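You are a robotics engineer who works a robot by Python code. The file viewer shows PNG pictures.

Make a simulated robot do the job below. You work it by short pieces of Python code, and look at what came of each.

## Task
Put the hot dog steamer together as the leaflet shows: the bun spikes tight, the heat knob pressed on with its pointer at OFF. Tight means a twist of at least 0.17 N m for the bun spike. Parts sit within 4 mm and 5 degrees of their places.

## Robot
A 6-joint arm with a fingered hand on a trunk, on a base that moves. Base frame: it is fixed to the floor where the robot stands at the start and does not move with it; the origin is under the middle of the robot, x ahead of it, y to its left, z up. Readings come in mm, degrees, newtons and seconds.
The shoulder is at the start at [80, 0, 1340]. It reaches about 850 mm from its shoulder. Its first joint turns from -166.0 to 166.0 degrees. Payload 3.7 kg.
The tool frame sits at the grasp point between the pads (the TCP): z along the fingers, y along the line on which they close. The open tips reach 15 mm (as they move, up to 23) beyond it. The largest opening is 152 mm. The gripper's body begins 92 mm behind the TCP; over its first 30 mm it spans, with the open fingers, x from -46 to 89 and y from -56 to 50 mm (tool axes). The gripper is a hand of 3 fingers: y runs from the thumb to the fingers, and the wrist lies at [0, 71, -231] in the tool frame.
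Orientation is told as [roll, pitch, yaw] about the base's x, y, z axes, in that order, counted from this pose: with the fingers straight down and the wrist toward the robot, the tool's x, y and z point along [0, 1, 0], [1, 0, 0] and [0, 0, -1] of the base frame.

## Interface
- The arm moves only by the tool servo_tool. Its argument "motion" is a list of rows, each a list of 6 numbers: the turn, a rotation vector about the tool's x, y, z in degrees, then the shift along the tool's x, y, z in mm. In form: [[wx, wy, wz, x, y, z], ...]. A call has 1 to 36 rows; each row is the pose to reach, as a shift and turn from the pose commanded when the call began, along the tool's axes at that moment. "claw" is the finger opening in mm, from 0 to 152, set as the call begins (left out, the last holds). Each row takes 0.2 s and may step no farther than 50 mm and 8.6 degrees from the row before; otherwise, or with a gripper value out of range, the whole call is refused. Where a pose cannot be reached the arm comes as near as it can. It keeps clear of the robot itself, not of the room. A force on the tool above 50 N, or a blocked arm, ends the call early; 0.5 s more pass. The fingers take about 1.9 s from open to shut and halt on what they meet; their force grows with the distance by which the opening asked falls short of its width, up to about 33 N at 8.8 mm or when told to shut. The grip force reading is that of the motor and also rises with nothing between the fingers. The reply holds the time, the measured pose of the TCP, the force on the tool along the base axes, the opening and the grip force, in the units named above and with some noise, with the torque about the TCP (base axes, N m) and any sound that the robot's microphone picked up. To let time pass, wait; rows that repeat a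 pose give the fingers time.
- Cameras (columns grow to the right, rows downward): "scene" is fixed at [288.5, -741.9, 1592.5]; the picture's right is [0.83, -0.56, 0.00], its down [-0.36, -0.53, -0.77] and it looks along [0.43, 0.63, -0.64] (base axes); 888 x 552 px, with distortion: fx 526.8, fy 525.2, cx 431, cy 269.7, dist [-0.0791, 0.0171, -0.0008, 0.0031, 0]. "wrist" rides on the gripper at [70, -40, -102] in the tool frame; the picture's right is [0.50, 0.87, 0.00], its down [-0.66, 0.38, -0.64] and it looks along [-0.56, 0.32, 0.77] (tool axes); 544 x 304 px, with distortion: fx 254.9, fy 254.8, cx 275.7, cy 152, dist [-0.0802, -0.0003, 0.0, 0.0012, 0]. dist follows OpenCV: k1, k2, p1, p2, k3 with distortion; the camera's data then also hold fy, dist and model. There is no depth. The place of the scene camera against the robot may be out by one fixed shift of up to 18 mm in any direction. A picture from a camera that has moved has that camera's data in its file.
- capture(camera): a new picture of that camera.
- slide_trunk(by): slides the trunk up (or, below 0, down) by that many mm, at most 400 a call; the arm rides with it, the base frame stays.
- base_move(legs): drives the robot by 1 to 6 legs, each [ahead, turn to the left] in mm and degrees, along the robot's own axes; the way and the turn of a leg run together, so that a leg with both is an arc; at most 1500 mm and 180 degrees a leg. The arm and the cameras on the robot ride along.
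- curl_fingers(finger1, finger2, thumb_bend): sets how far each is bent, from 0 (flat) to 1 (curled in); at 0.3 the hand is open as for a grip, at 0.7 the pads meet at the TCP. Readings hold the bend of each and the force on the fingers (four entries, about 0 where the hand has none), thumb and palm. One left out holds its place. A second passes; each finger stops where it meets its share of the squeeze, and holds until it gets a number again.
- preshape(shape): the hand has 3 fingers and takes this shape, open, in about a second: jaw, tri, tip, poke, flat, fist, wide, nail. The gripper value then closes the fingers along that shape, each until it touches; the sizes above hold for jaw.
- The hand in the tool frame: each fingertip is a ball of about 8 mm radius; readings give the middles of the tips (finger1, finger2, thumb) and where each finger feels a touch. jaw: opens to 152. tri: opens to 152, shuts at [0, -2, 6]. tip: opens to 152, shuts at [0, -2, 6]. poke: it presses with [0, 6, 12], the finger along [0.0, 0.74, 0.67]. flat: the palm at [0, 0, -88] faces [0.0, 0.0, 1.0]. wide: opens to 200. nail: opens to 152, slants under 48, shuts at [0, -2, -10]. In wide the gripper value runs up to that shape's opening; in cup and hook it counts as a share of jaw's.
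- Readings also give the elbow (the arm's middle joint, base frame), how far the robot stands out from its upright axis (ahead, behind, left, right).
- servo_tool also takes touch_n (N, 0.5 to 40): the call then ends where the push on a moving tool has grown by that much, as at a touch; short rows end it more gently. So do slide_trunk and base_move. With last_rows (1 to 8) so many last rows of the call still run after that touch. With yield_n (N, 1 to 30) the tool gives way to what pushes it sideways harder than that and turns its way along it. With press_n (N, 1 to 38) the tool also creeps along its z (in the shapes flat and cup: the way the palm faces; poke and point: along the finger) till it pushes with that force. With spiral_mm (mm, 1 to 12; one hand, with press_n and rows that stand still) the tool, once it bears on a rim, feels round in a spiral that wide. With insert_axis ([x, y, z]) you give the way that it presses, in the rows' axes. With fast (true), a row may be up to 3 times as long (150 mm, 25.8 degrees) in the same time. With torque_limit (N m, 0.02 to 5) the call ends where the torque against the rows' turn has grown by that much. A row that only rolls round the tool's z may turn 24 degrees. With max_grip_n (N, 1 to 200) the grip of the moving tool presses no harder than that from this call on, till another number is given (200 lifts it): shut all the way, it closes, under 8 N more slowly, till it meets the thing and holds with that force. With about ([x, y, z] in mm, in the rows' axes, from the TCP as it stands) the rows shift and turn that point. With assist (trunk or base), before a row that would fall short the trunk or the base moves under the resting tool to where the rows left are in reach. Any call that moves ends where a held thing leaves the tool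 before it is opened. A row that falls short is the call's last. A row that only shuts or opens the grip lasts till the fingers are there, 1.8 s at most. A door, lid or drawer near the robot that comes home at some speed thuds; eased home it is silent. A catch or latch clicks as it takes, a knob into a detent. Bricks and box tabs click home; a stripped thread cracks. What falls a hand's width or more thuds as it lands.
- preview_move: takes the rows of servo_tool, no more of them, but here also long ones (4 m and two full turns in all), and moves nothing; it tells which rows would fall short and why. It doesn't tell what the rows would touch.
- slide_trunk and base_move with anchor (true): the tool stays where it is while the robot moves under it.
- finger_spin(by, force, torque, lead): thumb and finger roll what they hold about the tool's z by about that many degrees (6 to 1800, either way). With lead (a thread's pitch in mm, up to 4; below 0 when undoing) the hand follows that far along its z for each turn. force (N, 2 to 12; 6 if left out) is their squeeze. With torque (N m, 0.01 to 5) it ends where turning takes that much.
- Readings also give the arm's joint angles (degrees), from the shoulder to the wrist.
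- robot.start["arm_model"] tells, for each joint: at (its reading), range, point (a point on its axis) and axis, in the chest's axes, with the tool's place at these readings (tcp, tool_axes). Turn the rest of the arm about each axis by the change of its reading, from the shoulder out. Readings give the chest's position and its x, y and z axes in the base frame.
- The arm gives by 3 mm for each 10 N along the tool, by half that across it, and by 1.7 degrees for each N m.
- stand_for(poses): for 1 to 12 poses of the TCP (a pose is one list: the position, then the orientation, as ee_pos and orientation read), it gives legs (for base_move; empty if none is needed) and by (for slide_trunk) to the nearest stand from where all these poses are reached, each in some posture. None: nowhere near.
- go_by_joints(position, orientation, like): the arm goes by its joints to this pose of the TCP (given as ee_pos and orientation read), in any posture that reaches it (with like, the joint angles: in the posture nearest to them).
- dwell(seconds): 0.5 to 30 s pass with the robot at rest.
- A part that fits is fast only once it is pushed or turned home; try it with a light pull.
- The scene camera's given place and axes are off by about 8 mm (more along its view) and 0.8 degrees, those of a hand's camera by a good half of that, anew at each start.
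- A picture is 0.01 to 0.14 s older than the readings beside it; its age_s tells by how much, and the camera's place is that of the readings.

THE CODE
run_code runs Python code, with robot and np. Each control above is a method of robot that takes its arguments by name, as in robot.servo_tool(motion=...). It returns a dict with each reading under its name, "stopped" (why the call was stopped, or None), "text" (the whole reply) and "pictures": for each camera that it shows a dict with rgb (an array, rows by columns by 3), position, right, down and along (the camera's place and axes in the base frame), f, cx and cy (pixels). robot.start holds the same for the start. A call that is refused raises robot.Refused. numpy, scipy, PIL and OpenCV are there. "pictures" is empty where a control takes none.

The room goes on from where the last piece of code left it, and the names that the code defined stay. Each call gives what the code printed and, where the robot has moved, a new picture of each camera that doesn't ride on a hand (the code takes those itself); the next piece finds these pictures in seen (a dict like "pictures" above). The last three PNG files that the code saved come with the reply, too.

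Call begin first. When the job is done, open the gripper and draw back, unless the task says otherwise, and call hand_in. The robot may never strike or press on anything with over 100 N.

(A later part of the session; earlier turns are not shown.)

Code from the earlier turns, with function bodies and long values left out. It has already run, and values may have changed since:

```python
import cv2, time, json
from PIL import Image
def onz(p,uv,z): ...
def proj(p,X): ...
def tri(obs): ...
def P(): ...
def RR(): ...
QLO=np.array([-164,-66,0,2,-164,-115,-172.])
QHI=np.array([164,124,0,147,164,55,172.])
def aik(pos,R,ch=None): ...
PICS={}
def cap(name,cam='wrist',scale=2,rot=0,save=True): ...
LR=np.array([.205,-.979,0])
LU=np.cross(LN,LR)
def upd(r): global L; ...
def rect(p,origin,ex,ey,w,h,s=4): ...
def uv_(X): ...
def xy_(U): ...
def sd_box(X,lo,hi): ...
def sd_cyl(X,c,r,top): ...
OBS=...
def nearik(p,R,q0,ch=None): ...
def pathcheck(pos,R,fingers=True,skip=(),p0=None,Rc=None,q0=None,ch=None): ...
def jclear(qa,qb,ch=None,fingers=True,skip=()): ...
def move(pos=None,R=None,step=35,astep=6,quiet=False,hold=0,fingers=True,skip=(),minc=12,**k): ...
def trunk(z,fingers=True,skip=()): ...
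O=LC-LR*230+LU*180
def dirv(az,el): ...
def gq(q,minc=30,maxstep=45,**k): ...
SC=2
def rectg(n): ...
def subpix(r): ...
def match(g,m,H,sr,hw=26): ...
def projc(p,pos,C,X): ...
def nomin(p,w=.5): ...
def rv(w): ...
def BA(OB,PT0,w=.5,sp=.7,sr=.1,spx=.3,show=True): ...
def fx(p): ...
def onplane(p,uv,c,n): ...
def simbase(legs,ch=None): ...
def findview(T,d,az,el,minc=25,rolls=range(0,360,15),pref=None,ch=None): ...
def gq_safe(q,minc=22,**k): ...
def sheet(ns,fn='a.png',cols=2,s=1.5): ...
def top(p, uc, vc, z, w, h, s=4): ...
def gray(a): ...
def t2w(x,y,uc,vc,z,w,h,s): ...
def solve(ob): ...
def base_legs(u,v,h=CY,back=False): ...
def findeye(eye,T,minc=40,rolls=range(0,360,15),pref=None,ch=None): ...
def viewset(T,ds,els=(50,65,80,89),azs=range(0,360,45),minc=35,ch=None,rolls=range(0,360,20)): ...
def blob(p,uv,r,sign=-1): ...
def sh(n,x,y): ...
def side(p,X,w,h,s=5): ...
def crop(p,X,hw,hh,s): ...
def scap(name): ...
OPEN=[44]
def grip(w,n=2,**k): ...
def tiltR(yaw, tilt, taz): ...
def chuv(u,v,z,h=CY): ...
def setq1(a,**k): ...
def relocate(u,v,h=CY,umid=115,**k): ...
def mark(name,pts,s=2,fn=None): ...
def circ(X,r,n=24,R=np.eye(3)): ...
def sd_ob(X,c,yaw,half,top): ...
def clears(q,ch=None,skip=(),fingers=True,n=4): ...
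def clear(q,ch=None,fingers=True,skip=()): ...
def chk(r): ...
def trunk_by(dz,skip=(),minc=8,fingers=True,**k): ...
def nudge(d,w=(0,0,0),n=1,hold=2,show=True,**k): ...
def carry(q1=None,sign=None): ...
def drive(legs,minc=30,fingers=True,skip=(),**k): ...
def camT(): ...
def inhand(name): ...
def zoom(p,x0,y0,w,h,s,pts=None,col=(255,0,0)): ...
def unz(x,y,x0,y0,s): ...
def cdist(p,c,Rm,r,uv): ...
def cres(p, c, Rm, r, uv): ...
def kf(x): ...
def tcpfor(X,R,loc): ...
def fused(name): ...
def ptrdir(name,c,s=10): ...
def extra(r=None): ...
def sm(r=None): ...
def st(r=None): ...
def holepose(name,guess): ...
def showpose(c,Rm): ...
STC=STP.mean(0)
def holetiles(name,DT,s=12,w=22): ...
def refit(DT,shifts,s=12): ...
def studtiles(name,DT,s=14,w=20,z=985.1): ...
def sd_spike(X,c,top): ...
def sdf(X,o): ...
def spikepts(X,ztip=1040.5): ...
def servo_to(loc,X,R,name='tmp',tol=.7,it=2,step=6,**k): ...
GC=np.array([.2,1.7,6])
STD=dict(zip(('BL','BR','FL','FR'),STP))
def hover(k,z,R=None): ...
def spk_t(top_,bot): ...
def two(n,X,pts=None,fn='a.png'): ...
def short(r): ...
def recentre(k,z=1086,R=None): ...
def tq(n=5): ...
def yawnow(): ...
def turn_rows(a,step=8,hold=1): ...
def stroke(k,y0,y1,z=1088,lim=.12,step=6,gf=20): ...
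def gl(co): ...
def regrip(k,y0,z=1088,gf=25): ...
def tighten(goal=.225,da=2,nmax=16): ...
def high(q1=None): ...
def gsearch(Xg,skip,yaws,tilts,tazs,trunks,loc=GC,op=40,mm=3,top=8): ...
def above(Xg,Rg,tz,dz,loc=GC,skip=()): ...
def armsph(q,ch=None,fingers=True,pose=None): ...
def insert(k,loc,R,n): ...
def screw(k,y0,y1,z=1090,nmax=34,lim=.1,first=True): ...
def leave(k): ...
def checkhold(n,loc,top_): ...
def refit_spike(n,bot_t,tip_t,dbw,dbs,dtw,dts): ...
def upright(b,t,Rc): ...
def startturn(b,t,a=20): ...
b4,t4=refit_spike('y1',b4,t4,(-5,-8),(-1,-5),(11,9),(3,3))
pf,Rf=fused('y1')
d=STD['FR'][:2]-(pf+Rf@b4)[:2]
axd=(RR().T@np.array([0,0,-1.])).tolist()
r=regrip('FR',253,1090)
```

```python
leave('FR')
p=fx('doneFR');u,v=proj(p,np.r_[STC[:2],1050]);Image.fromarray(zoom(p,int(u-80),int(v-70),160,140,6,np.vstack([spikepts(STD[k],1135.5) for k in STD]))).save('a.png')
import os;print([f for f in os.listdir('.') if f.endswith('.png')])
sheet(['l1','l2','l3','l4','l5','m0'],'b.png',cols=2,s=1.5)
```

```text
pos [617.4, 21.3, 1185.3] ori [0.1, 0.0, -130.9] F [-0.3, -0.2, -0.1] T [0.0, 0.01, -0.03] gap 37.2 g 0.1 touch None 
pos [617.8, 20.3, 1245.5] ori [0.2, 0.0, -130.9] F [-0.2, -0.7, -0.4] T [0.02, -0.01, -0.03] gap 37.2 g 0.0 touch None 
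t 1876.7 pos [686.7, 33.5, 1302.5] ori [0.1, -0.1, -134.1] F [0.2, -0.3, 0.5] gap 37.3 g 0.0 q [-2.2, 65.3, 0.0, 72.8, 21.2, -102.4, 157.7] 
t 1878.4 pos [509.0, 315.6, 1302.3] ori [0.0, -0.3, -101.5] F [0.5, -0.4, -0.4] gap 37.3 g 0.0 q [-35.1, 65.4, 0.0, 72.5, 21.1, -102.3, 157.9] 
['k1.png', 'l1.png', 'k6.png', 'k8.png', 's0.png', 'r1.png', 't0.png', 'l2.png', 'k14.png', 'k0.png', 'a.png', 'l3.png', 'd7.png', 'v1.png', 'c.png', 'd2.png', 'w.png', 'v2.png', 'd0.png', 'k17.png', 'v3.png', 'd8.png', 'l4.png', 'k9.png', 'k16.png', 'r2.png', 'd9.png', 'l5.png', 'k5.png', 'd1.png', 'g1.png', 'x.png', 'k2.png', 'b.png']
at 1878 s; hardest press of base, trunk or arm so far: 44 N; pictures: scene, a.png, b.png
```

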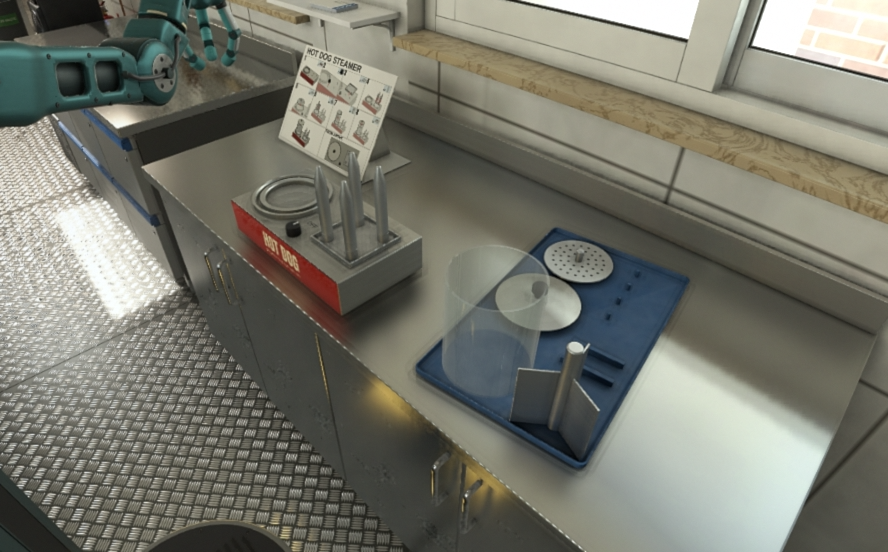

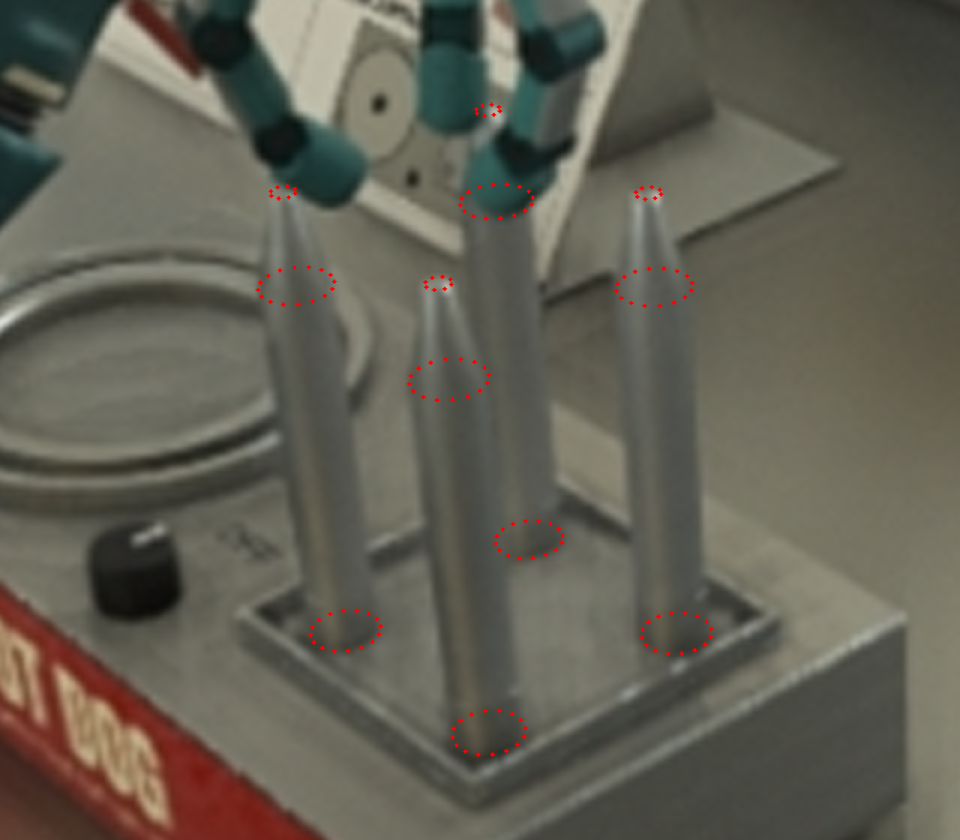

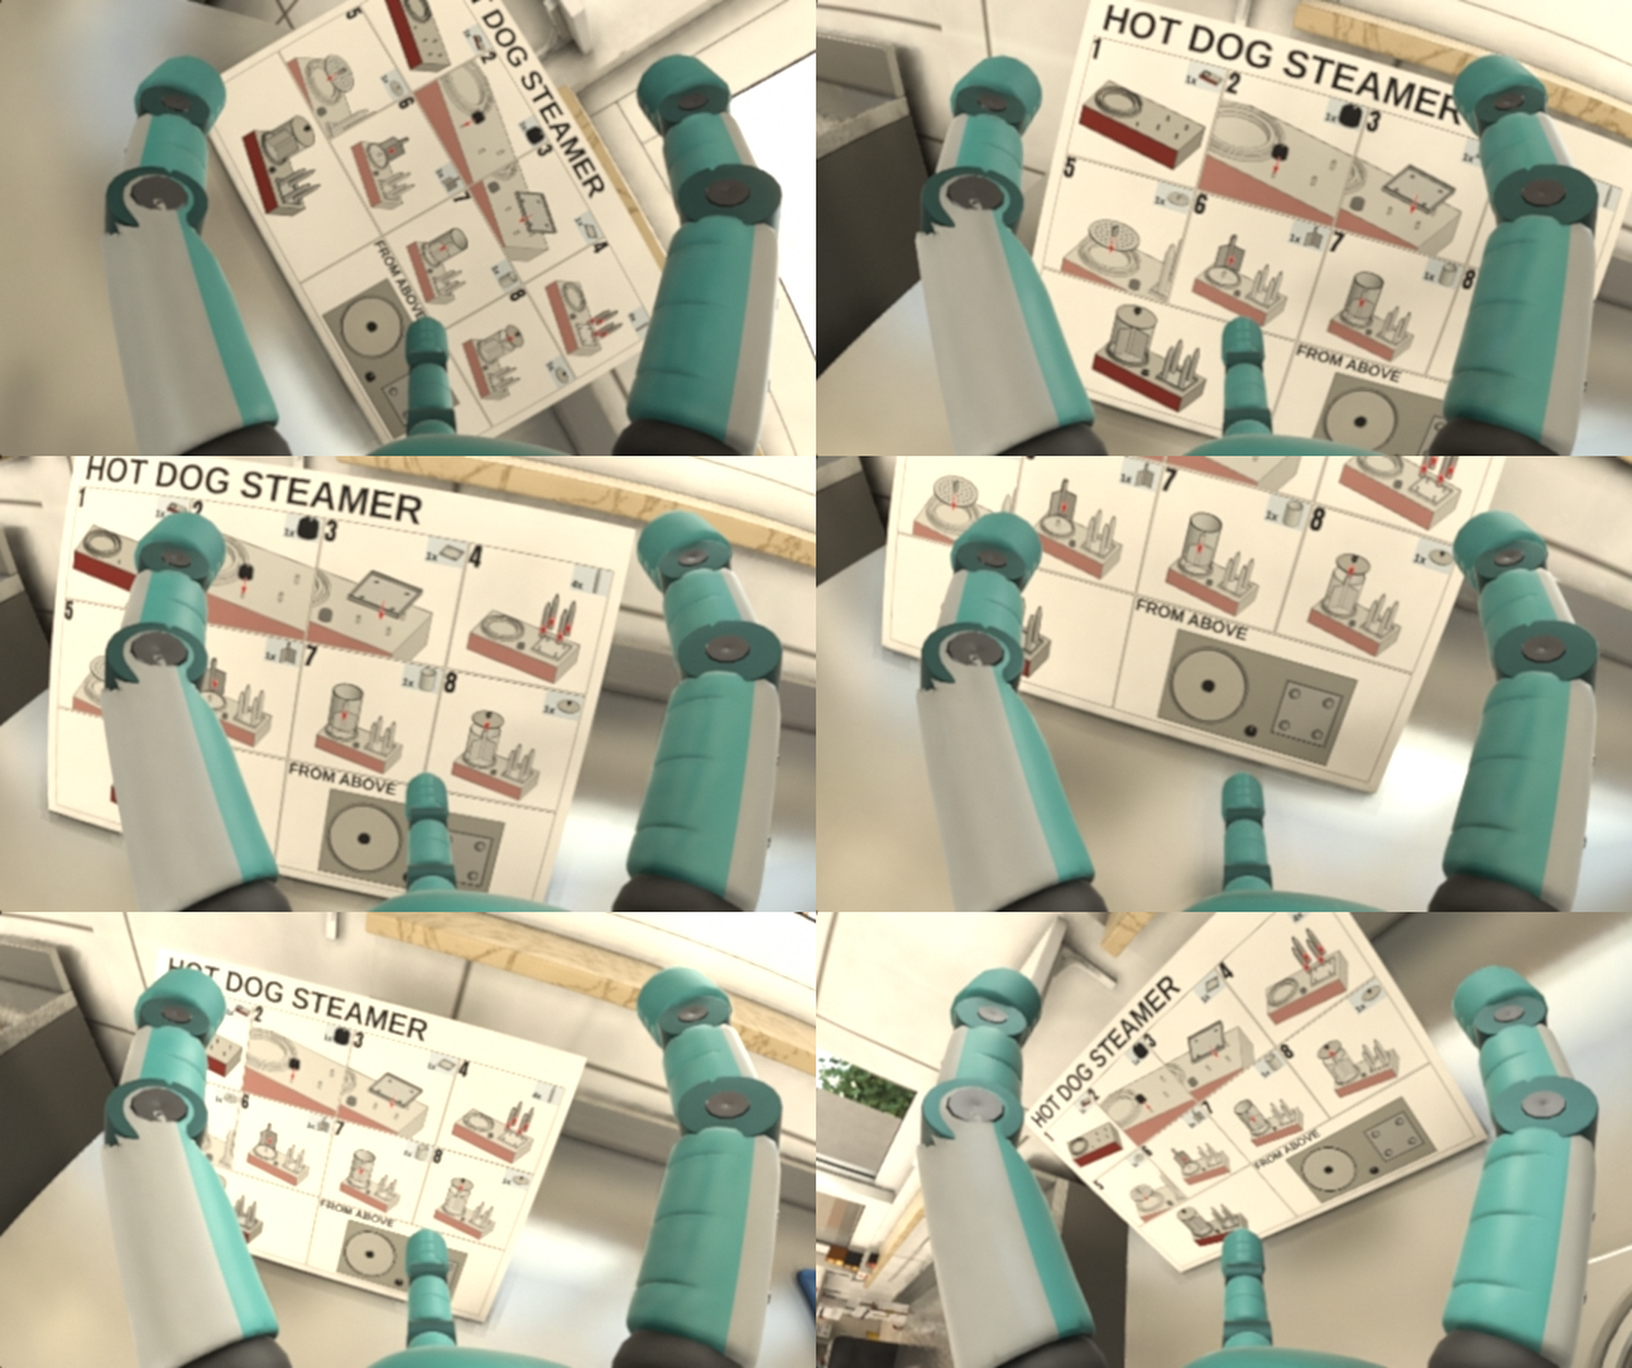

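```python
print(O,LR,LU,SC)
ns=['l2','l3','l4','m1','m2','m3','m4','m5','m6']
ims=[rect(PICS[n],O,LR,-LU,460,360,1.15) for n in ns]
Image.fromarray(np.vstack([np.hstack(ims[i:i+3]) for i in (0,3,6)])).save('a.png')
```

```text
[ 911.7  863.6 1143. ] [ 0.2 -1.   0. ] [0.5 0.1 0.9] 2
at 1878 s; hardest press of base, trunk or arm so far: 44 N; pictures: a.png
```

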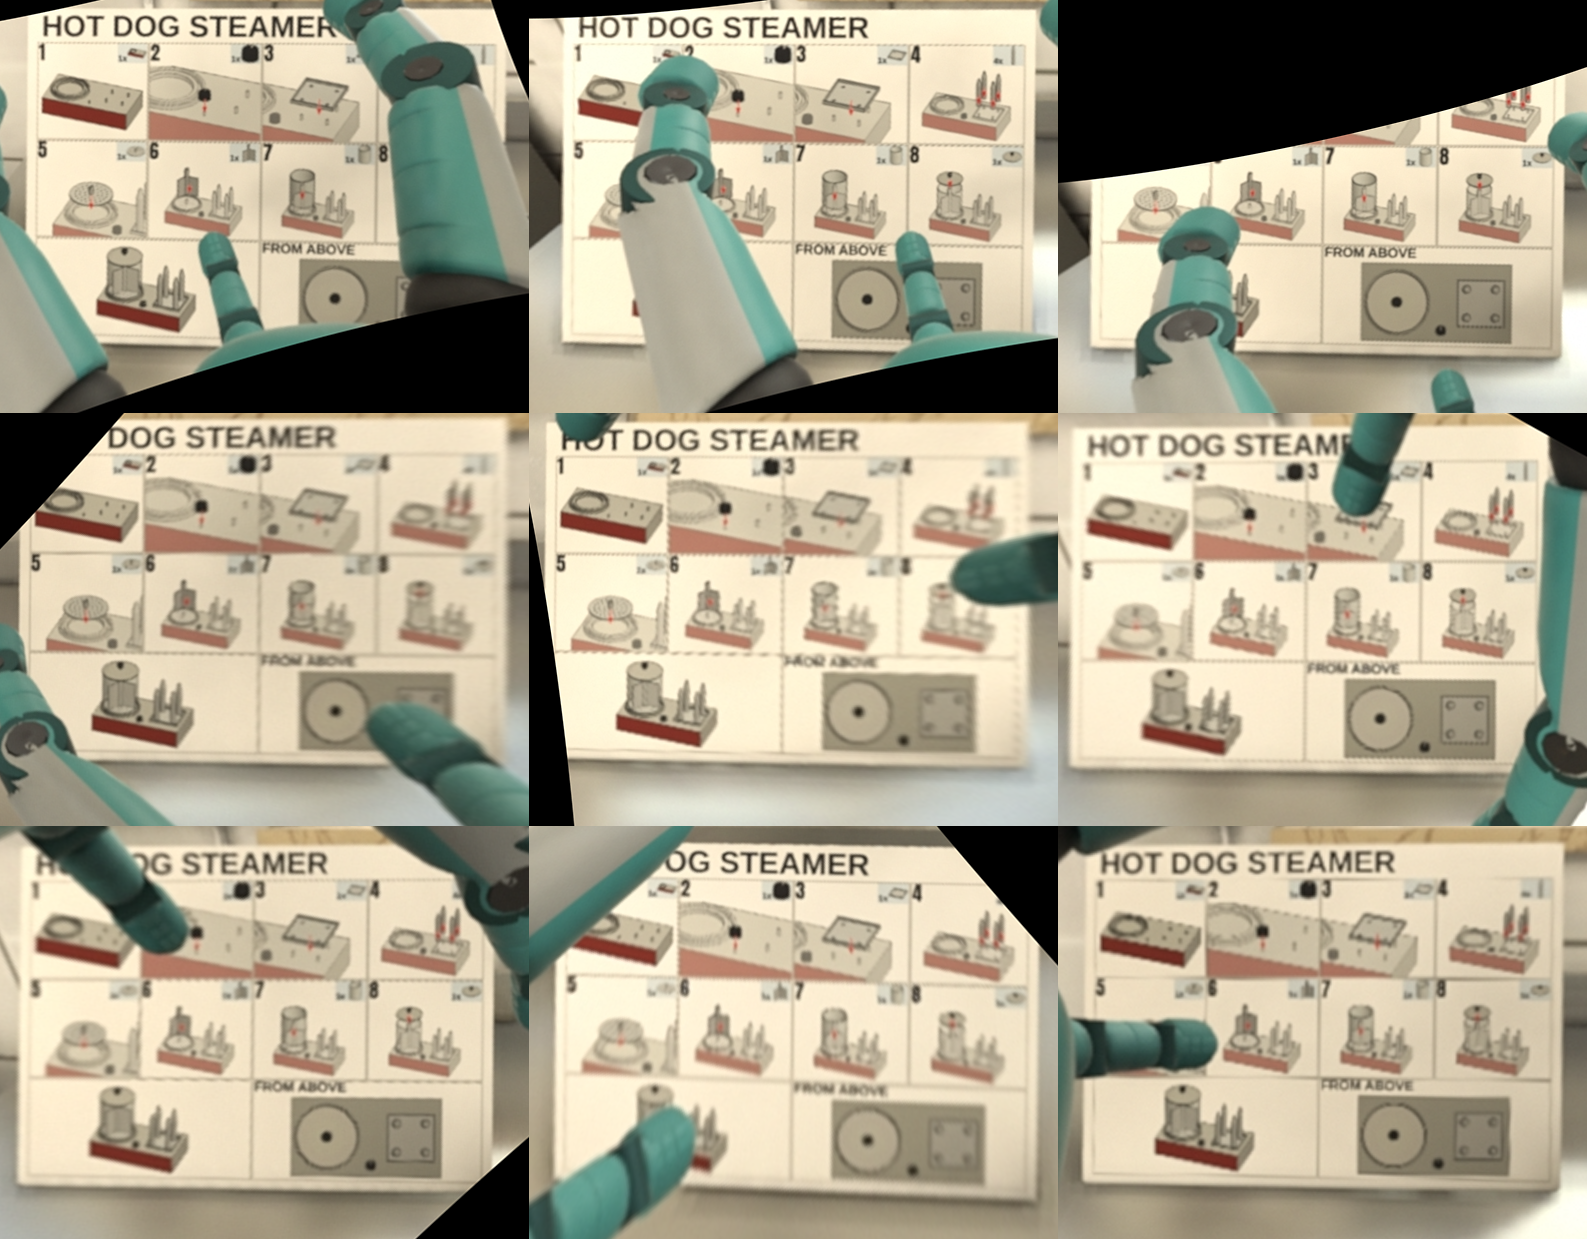

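View /x.png

```text
The path /x.png does not exist. Please provide a valid path.
```

```python
def lz(n,x,y,w,h,s):
    a=rect(PICS[n],O+LR*x-LU*y,LR,-LU,w,h,s).astype('f');b=cv2.GaussianBlur(a,(0,0),s*1.0);return np.clip(a+1.2*(a-b),0,255).astype(np.uint8)
r1=np.hstack([lz('l2',135,125,90,85,6),lz('l4',140,130,90,85,6),lz('m3',135,125,90,85,6)])
r2=np.hstack([lz('l2',78,208,90,85,6),lz('m1',75,208,90,85,6),lz('l1',80,210,90,85,6)])
Image.fromarray(np.vstack([r1,r2])).save('a.png')
```

```text
at 1878 s; hardest press of base, trunk or arm so far: 44 N; pictures: a.png
```

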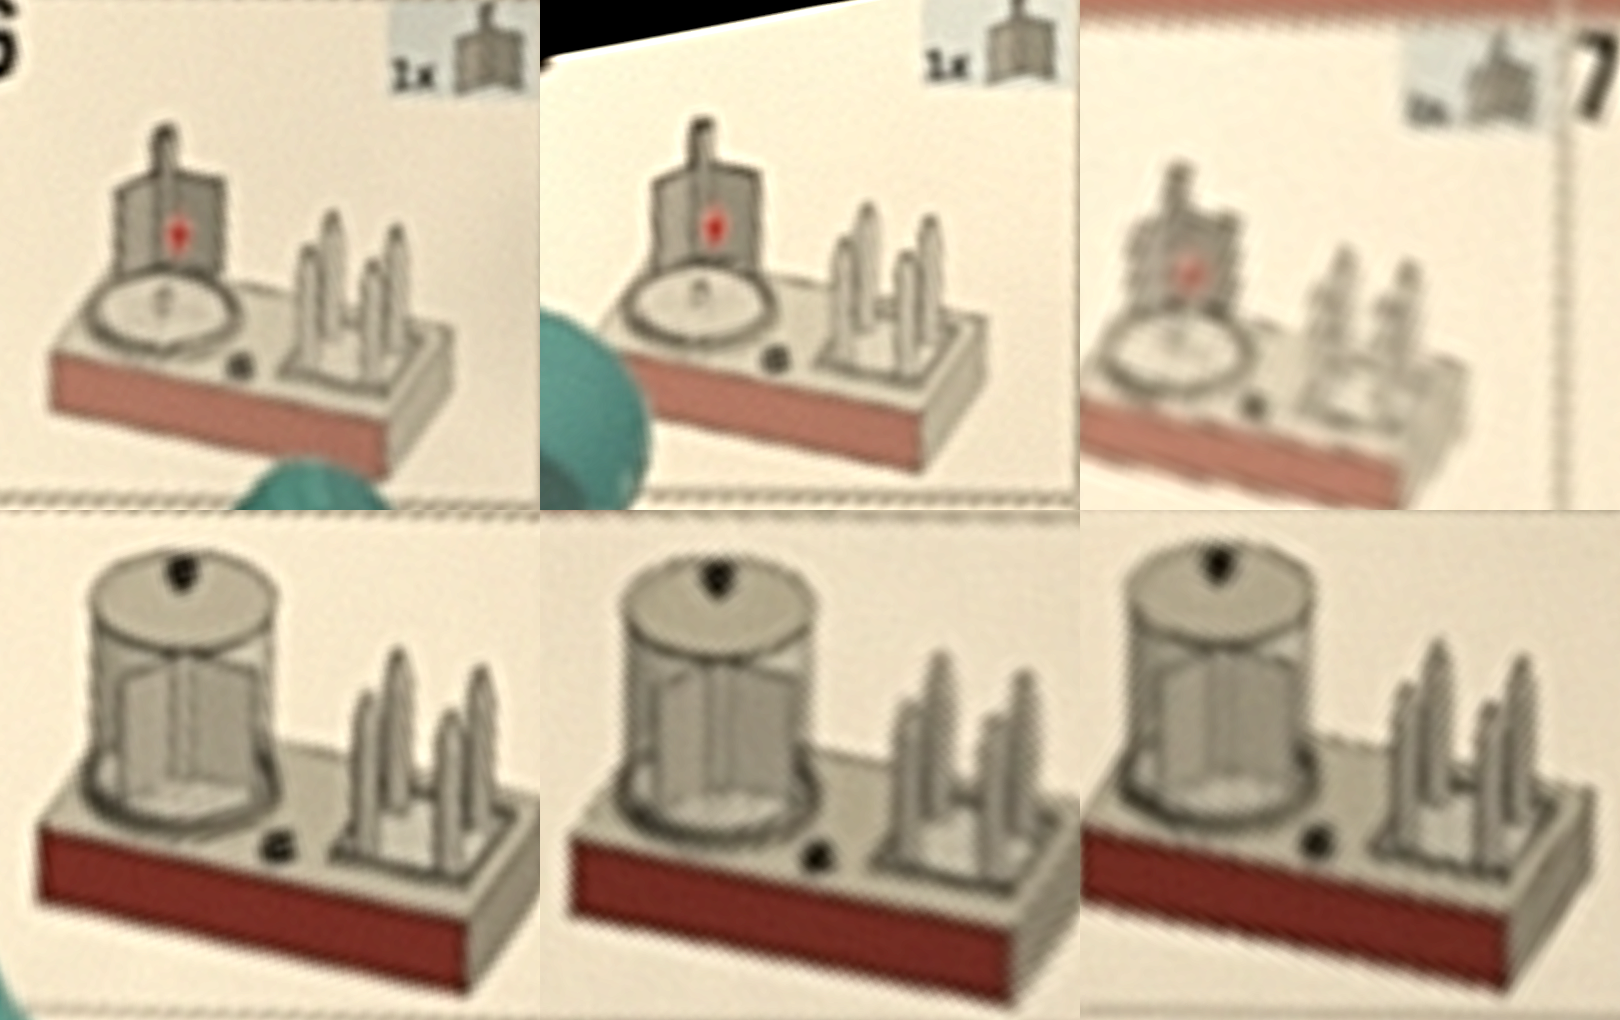

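```python
ns=['u0','u1','u3','w0','x0','x1','x5']
PC=xy_([1021,-356,884]);print(PC)
ims=[top(n,1021,-356,884,200,200,2) for n in ns]+[top('doneFR',1021,-356,884,200,200,2)]
Image.fromarray(np.vstack([np.hstack(ims[:4]),np.hstack(ims[4:])])).save('a.png')
ims=[side(n,PC+[0,0,10],70,70,5.7) for n in ns+['doneFR']]
Image.fromarray(np.vstack([np.hstack(ims[:4]),np.hstack(ims[4:])])).save('b.png')
print([(k,np.round(fx(k)['position'])) for k in PICS if k[0] in 'stg' and k not in('tmp',)])
```

```text
[1067.5 -172.   884. ]
[('s0', array([ 664.,   97., 1357.])), ('s1', array([ 584.,   25., 1143.])), ('s2', array([ 690.,  -63., 1144.])), ('s3', array([ 652.,   85., 1229.])), ('s4', array([ 550.,  165., 1218.])), ('s5', array([ 597.,  331., 1243.])), ('s6', array([ 513.,   52., 1183.])), ('s7', array([ 429.,  141., 1198.])), ('t0', array([ 847., -476., 1355.])), ('g1', array([ 555., -825., 1236.])), ('t1', array([ 961., -465., 1354.])), ('t2', array([ 918., -567., 1138.])), ('t3', array([ 806., -510., 1271.])), ('t4', array([ 856., -374., 1292.])), ('t5', array([ 953., -326., 1282.])), ('t6', array([1028., -310., 1300.])), ('t7', array([ 929., -541., 1189.])), ('t8', array([ 996., -382., 1239.]))]
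at 1878 s; hardest press of base, trunk or arm so far: 44 N; pictures: a.png, b.png
```

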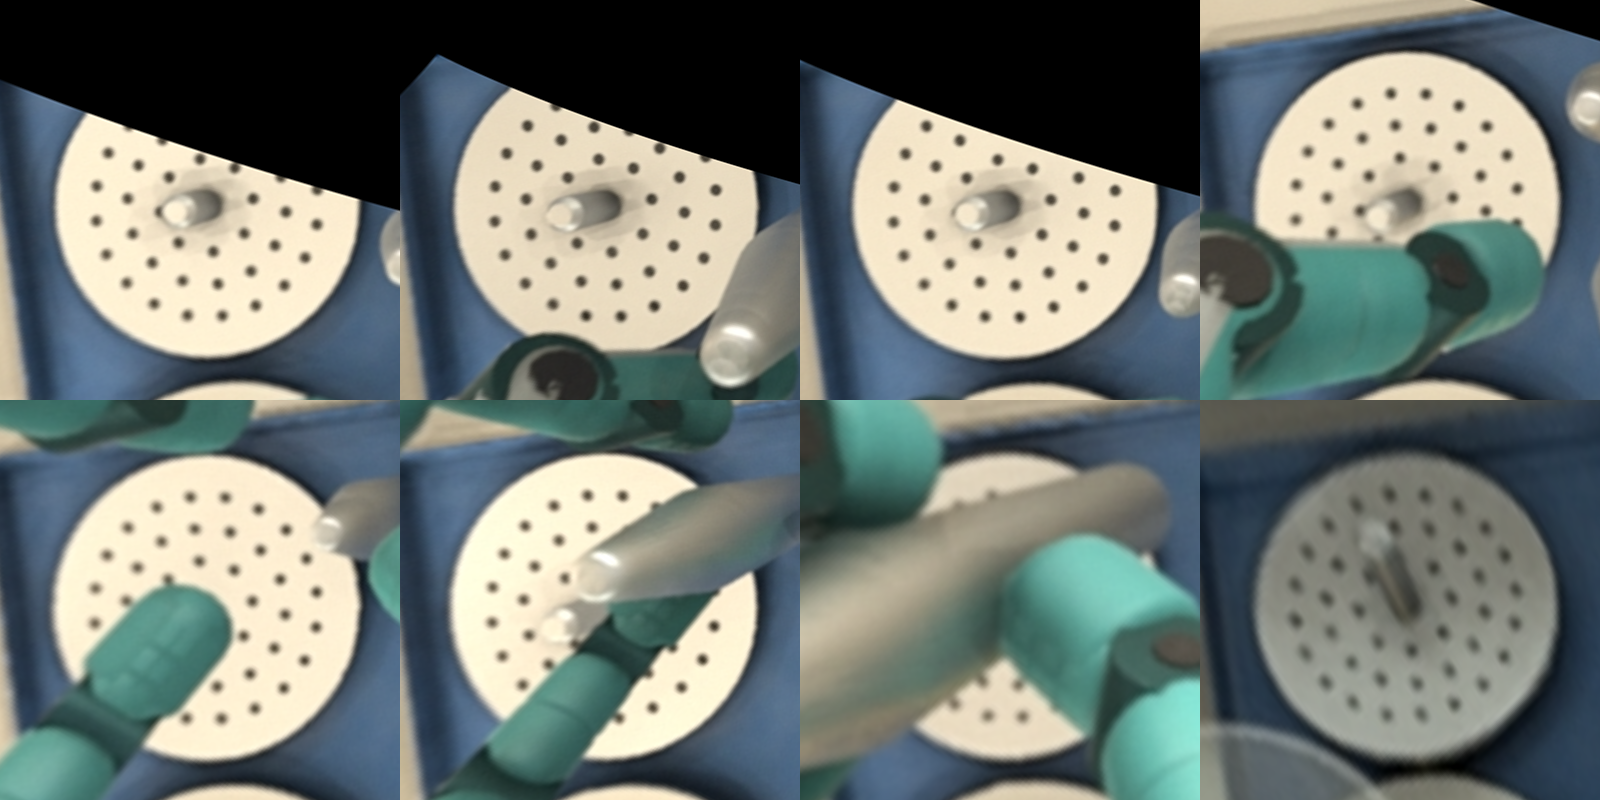

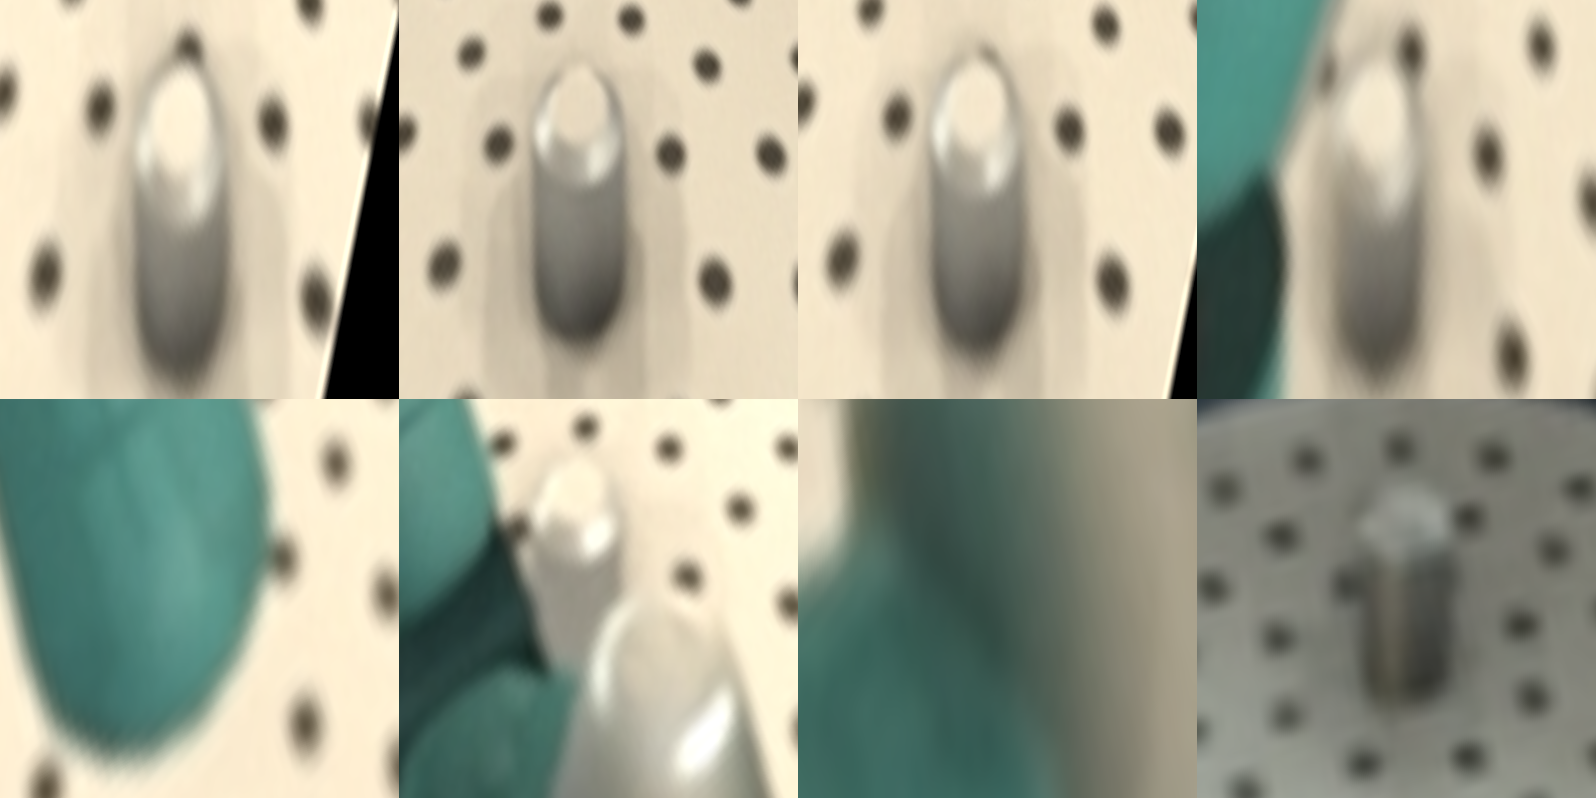

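```python
from scipy.optimize import least_squares
def holes(c,z,ph,rs=(24,40,56),nn=(8,14,20)):
    return np.array([[c[0]+r*np.cos(np.radians(p_+360*i/n)),c[1]+r*np.sin(np.radians(p_+360*i/n)),z] for r,n,p_ in zip(rs,nn,ph) for i in range(n)])
# detect holes in the rectified w0/x0/u1 views
def det(n,uc,vc,z,s=4):
    a=top(n,uc,vc,z,140,140,s).astype('f');g=a.mean(2);bg=cv2.medianBlur(g.astype(np.uint8),41).astype('f')
    m=((g<bg*.72)&(bg>(90 if n!='doneFR' else 60))&(np.abs(a[...,1]-a[...,0])<18)).astype(np.uint8)
    k,lab,stt,cen=cv2.connectedComponentsWithStats(m);out=[]
    for i in range(1,k):
        if 120<stt[i,4]<750 and .6<stt[i,2]/stt[i,3]<1.6: out.append(xy_([uc+70-(cen[i,1]+.5)/s,vc+70-(cen[i,0]+.5)/s,z]))
    return np.array(out)
D={n:det(n,1018.5,-359,884) for n in ['u0','u1','u3','w0','x0','x1','doneFR']};print({n:len(d) for n,d in D.items()})
c0=xy_([1018.5,-359,884]);d=D['x0']-c0;rr=np.hypot(d[:,0],d[:,1]);aa=np.degrees(np.arctan2(d[:,1],d[:,0]))
print(sorted(zip(np.round(rr,1).tolist(),np.round(aa).tolist())))
```

```text
{'u0': 31, 'u1': 37, 'u3': 32, 'w0': 26, 'x0': 34, 'x1': 24, 'doneFR': 29}
[(22.1, 19.0), (22.4, -29.0), (23.1, 65.0), (23.4, -75.0), (24.7, -119.0), (38.3, -8.0), (38.4, 18.0), (38.6, -35.0), (38.7, 45.0), (38.9, 71.0), (39.3, -61.0), (40.0, -87.0), (40.1, 97.0), (40.5, -112.0), (41.0, -137.0), (41.3, -162.0), (54.5, 18.0), (54.6, -19.0), (54.6, -0.0), (54.7, 37.0), (54.8, 55.0), (54.9, -37.0), (55.3, -55.0), (55.3, 73.0), (55.7, -73.0), (55.7, 92.0), (56.2, -91.0), (56.3, 109.0), (56.6, -109.0), (57.0, -127.0), (57.3, -145.0), (57.4, -162.0), (57.7, -179.0), (77.7, -39.0)]
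at 1878 s; hardest press of base, trunk or arm so far: 44 N; pictures: none, as the robot has not moved
```

```python
def fitplate(D,c0,z0,ph0=18,zdet=None,fixz=False):
    zdet=z0 if zdet is None else zdet
    obs=[(fx(n),proj(fx(n),d)) for n,d in D.items() if len(d)]
    def res(x):
        H=holes(x[:2],z0 if fixz else x[2],[x[3]]*3,x[4:7]);o=[]
        for p_,uv in obs:
            pr=proj(p_,H);dd=uv[:,None]-pr[None];j=np.linalg.norm(dd,axis=2).argmin(1);o.append(dd[np.arange(len(uv)),j].ravel())
        return np.concatenate(o)
    s=least_squares(res,[c0[0],c0[1],z0,ph0,23.7,39.8,56],loss='cauchy',f_scale=.7);print(np.round(s.x,2),np.median(np.abs(s.fun)));return s.x
xp=fitplate(D,c0,884)
PC=np.array([xp[0],xp[1],xp[2]]);print(uv_(PC))
obs=[]
for n,(a_,b_) in (('u0',(183,118)),('u1',(181,105)),('u3',(178,103)),('x1',(178,92)),('doneFR',(208,113))):
    p=fx(n);X0=xy_([1021,-356,894]);a=X0-p['position'];a[2]=0;a/=np.linalg.norm(a);r_=np.array([a[1],-a[0],0])
    obs.append((p,proj(p,X0+r_*(a_/5.7-35)+np.array([0,0,35-b_/5.7]))))
print(tri(obs))
relocate(238,-400)
```

```text
[1065.2 -175.7  885.    18.1   23.4   39.6   55.7] 0.2867671412874344
[1018.  -359.2  885. ]
(array([1065. , -175. ,  912.8]), [0.8, 0.3, 0.7, 0.8, 0.4])
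   base [ 114.9 -401.2 1472.2] 10.0 clear (151, 'tip', 'iBL') gap 37.3 0.0
   base [ 236.  -400.5 1470.9] 10.0 clear (151, 'tip', 'iBL') gap 37.3 0.1
at 1888 s; hardest press of base, trunk or arm so far: 44 N; pictures: scene
```

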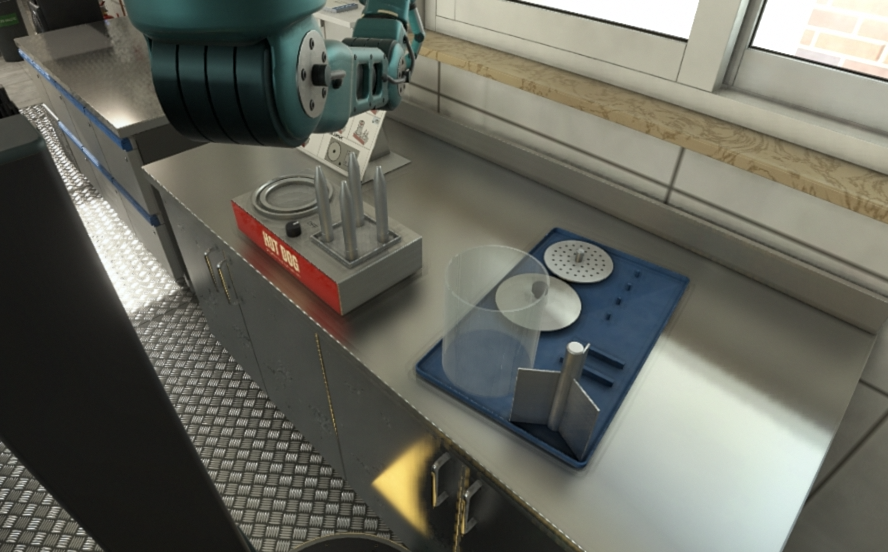

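```python
OBS['plate']=('o',np.r_[PC[:2],885],18.1,(54,54),885) if 0 else None
del OBS['plate']
print({k:OBS[k] for k in ('glass','steamer','lid','lidk','rim','iFR','divp','fin0')})
Xg=np.r_[PC[:2],900];OPEN[0]=32;out=[]
for v in (-520,-460,-400,-340,-280,-240,-200,-160):
    b=xy_([240,v,0]);h=np.degrees(np.arctan2(*(Xg[:2]-b[:2])[::-1]));best=[]
    for tz in range(1100,1321,20):
        ch=(b[0],b[1],tz,h)
        for t in range(4,23,2):
            got=False
            for dy in (192,200,210,220):
                Rg=tiltR(h+dy,t,h+180);pg=tcpfor(Xg,Rg,GC)
                for m,q in aik(pg,Rg,ch)[:2]:
                    if m>8 and q[6]>0 and q[3]>14:
                        cl=clears(q,ch,('counter',),n=2)
                        if cl[0][0]>=14: best.append((t,-cl[0][0],tz,dy,round(m),cl));got=True
            if got: break
    best.sort(key=lambda r:(r[0],r[1]));print(v,round(h,1),best[:2])
```

```text
{'glass': ('c', array([ 717.6, -284.5]), 83, 1077), 'steamer': ('b', [540, -130, 0], [773, 305, 968]), 'lid': ('c', array([ 897.4, -220.8]), 87, 890), 'lidk': ('c', array([ 897.1, -221.1]), 15, np.float64(920.7953446958875)), 'rim': ('o', array([1042.3, -418.7,    0. ]), 18.1, (330, 3), 887.5), 'iFR': ('s', array([616.3,  21. ]), 1136.0), 'divp': ('c', array([ 722., -447.]), 13, np.float64(1058.4811334794724)), 'fin0': ('o', array([ 756.2, -435.8, 1057.5]), 18.1, (36, 2), 1010)}
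-520 21.7 []
-460 17.4 []
-400 13.1 []
-340 8.7 []
-280 4.3 []
-240 1.4 []
-200 -1.5 []
-160 -4.3 []
at 1888 s; hardest press of base, trunk or arm so far: 44 N; pictures: none, as the robot has not moved
```

```python
def scanv(vs,ts,Xg,dys=(192,200,210,220),tzs=range(1100,1361,10),skip=('counter',),u=240,dtaz=(0,),loc=GC):
    for v in vs:
        b=xy_([u,v,0]);h=np.degrees(np.arctan2(*(Xg[:2]-b[:2])[::-1]));line=[]
        for t in ts:
            best=None
            for tz in tzs:
                ch=(b[0],b[1],tz,h)
                for dy in dys:
                  for da in dtaz:
                    Rg=tiltR(h+dy,t,h+180+da);pg=tcpfor(Xg,Rg,loc)
                    for m,q in aik(pg,Rg,ch)[:2]:
                        if m>5 and q[6]>0 and q[3]>12:
                            cl=clears(q,ch,skip,n=1)[0]
                            if best is None or cl[0]>best[0][0]: best=(cl,tz,dy,da,round(q[3]))
            line.append((t,best))
        print(v,round(h,1),line)
scanv((-520,-400,-280,-200,-140,-80),(10,14,18,22,26,30),Xg,tzs=range(1100,1361,20))
```

```text
-520 21.7 [(10, ((-41, 'fore', 'glass'), 1120, 192, 0, 12)), (14, ((-29, 'fore', 'glass'), 1240, 192, 0, 22)), (18, ((-20, 'fore', 'glass'), 1240, 220, 0, 15)), (22, ((-13, 'fore', 'glass'), 1320, 192, 0, 15)), (26, ((-28, 'fore', 'glass'), 1320, 210, 0, 23)), (30, ((-30, 'fore', 'glass'), 1340, 210, 0, 19))]
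-400 13.1 [(10, ((-19, 'fore', 'glass'), 1240, 200, 0, 20)), (14, ((-9, 'fore', 'glass'), 1300, 192, 0, 20)), (18, ((-16, 'fore', 'glass'), 1320, 200, 0, 24)), (22, ((-9, 'fore', 'glass'), 1340, 210, 0, 16)), (26, ((-26, 'fore', 'glass'), 1340, 220, 0, 25)), (30, ((-25, 'fore', 'glass'), 1360, 220, 0, 20))]
-280 4.3 [(10, ((-15, 'fore', 'glass'), 1240, 192, 0, 19)), (14, ((-15, 'fore', 'glass'), 1280, 200, 0, 22)), (18, ((-13, 'fore', 'glass'), 1320, 192, 0, 24)), (22, ((-14, 'fore', 'glass'), 1340, 200, 0, 22)), (26, ((-14, 'fore', 'glass'), 1360, 200, 0, 17)), (30, ((-32, 'fore', 'glass'), 1360, 210, 0, 24))]
-200 -1.5 [(10, ((-17, 'fore', 'glass'), 1140, 192, 0, 15)), (14, ((-17, 'fore', 'glass'), 1240, 192, 0, 23)), (18, ((-15, 'fore', 'glass'), 1280, 200, 0, 21)), (22, ((-4, 'fore', 'glass'), 1320, 192, 0, 17)), (26, ((-5, 'fore', 'glass'), 1340, 192, 0, 15)), (30, ((-24, 'fore', 'glass'), 1340, 210, 0, 20))]
-140 -5.7 [(10, None), (14, ((-8, 'fore', 'glass'), 1140, 192, 0, 19)), (18, ((-2, 'fore', 'glass'), 1240, 192, 0, 18)), (22, ((0, 'fore', 'glass'), 1280, 192, 0, 19)), (26, ((-6, 'fore', 'glass'), 1300, 192, 0, 24)), (30, ((-7, 'fore', 'glass'), 1320, 192, 0, 22))]
-80 -9.7 [(10, None), (14, None), (18, None), (22, ((9, 'fore', 'glass'), 1100, 192, 0, 36)), (26, ((10, 'fore', 'glass'), 1200, 192, 0, 37)), (30, ((10, 'fore', 'glass'), 1220, 192, 0, 42))]
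at 1888 s; hardest press of base, trunk or arm so far: 44 N; pictures: none, as the robot has not moved
```

```python
print(QLO,QHI)
print(robot.start['arm_model'])
print(robot.stand_for(poses=[np.r_[PC[:2],906,0,0,-150].tolist()]))
```

```text
[-164.  -66.    0.    2. -164. -115. -172.] [164. 124.   0. 147. 164.  55. 172.]
{'at': [49.13, 69.23, 0.0, 21.13, -32.49, -115.17, -56.67], 'range': [[-164.0, 164.0], [-66.0, 124.0], [0.0, 0.0], [2.0, 147.0], [-164.0, 164.0], [-115.0, 55.0], [-172.0, 172.0]], 'point': [[80.0, 0.2, 98.3], [80.0, 0.2, 0.1], [142.6, -72.2, -36.2], [296.9, -250.5, -88.2], [351.8, -314.0, -122.7], [468.3, -448.6, -121.6], [423.3, -448.6, -175.2]], 'axis': [[0.0, -0.0002, -1.0], [-0.7562, -0.6543, 0.0001], [0.0, 0.0, 0.0], [-0.7562, -0.6543, 0.0001], [0.6543, -0.7562, 0.0063], [-0.6401, -0.5493, 0.5372], [-0.6428, -0.0002, -0.7661]], 'slides': [False, False, False, False, False, False, False], 'tcp': [397.6, -448.7, -352.1], 'tool_axes': [[0.0, 1.0, -0.0002], [1.0, 0.0, 0.0], [0.0, -0.0002, -1.0]]}
{'stopped': None, 'text': 'legs: None\nby: None', 'legs': None, 'by': None, 'pictures': {}}
at 1888 s; hardest press of base, trunk or arm so far: 44 N; pictures: scene
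```

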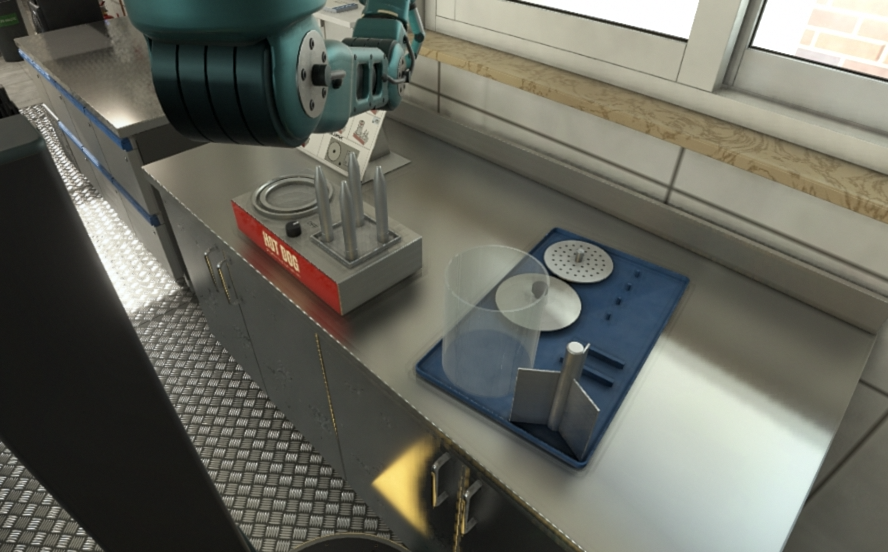

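```python
print({k:OBS[k] for k in ('counter','wall','leaf1','leaf2','leaf3','shelf','stove','ring')})
scap('z0s');ps=fx('z0s')
for nm,uv in (('counter FL',(143,166)),('leaf L',(279,138)),('leaf R',(362,184)),('tray FL',(417,368)),('tray BL',(555,229))): print(nm,uv_(onz(ps,np.array(uv,float),870)))
GL=np.array([717.6,-284.5])
pts=np.vstack([circ(np.r_[GL,1074],80,36),circ(np.r_[GL,873],80,36)])
Image.fromarray(np.hstack([zoom(ps,425,235,140,175,5,pts),zoom(ps,425,235,140,175,5)])).save('a.png')
ns=['t0','t3','t4','x6','t2','t7']
ims=[top(n,*uv_(np.r_[GL,0])[:2],1074,200,200,2.6) for n in ns];Image.fromarray(np.vstack([np.hstack(ims[:3]),np.hstack(ims[3:])])).save('b.png')
```

```text
{'counter': ('b', [485, -910, 0], [1400, 2000, 872]), 'wall': ('b', [1170, -2000, 0], [1500, 2000, 3000]), 'leaf1': ('b', [885, 250, 0], [1150, 690, 970]), 'leaf2': ('b', [935, 250, 0], [1150, 690, 1060]), 'leaf3': ('b', [990, 250, 0], [1150, 690, 1155]), 'shelf': ('b', [1000, 600, 1100], [1300, 2000, 1300]), 'stove': ('b', [-600, -2500, 0], [1300, -1070, 1050]), 'ring': ('c', [615, 320], 98, 985)}
counter FL [510.1 815.6 870. ]
leaf L [904.  679.7 870. ]
leaf R [905.6 256.6 870. ]
tray FL [ 559.9 -322.4  870. ]
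tray BL [1100.9 -243.6  870. ]
at 1888 s; hardest press of base, trunk or arm so far: 44 N; pictures: a.png, b.png
```

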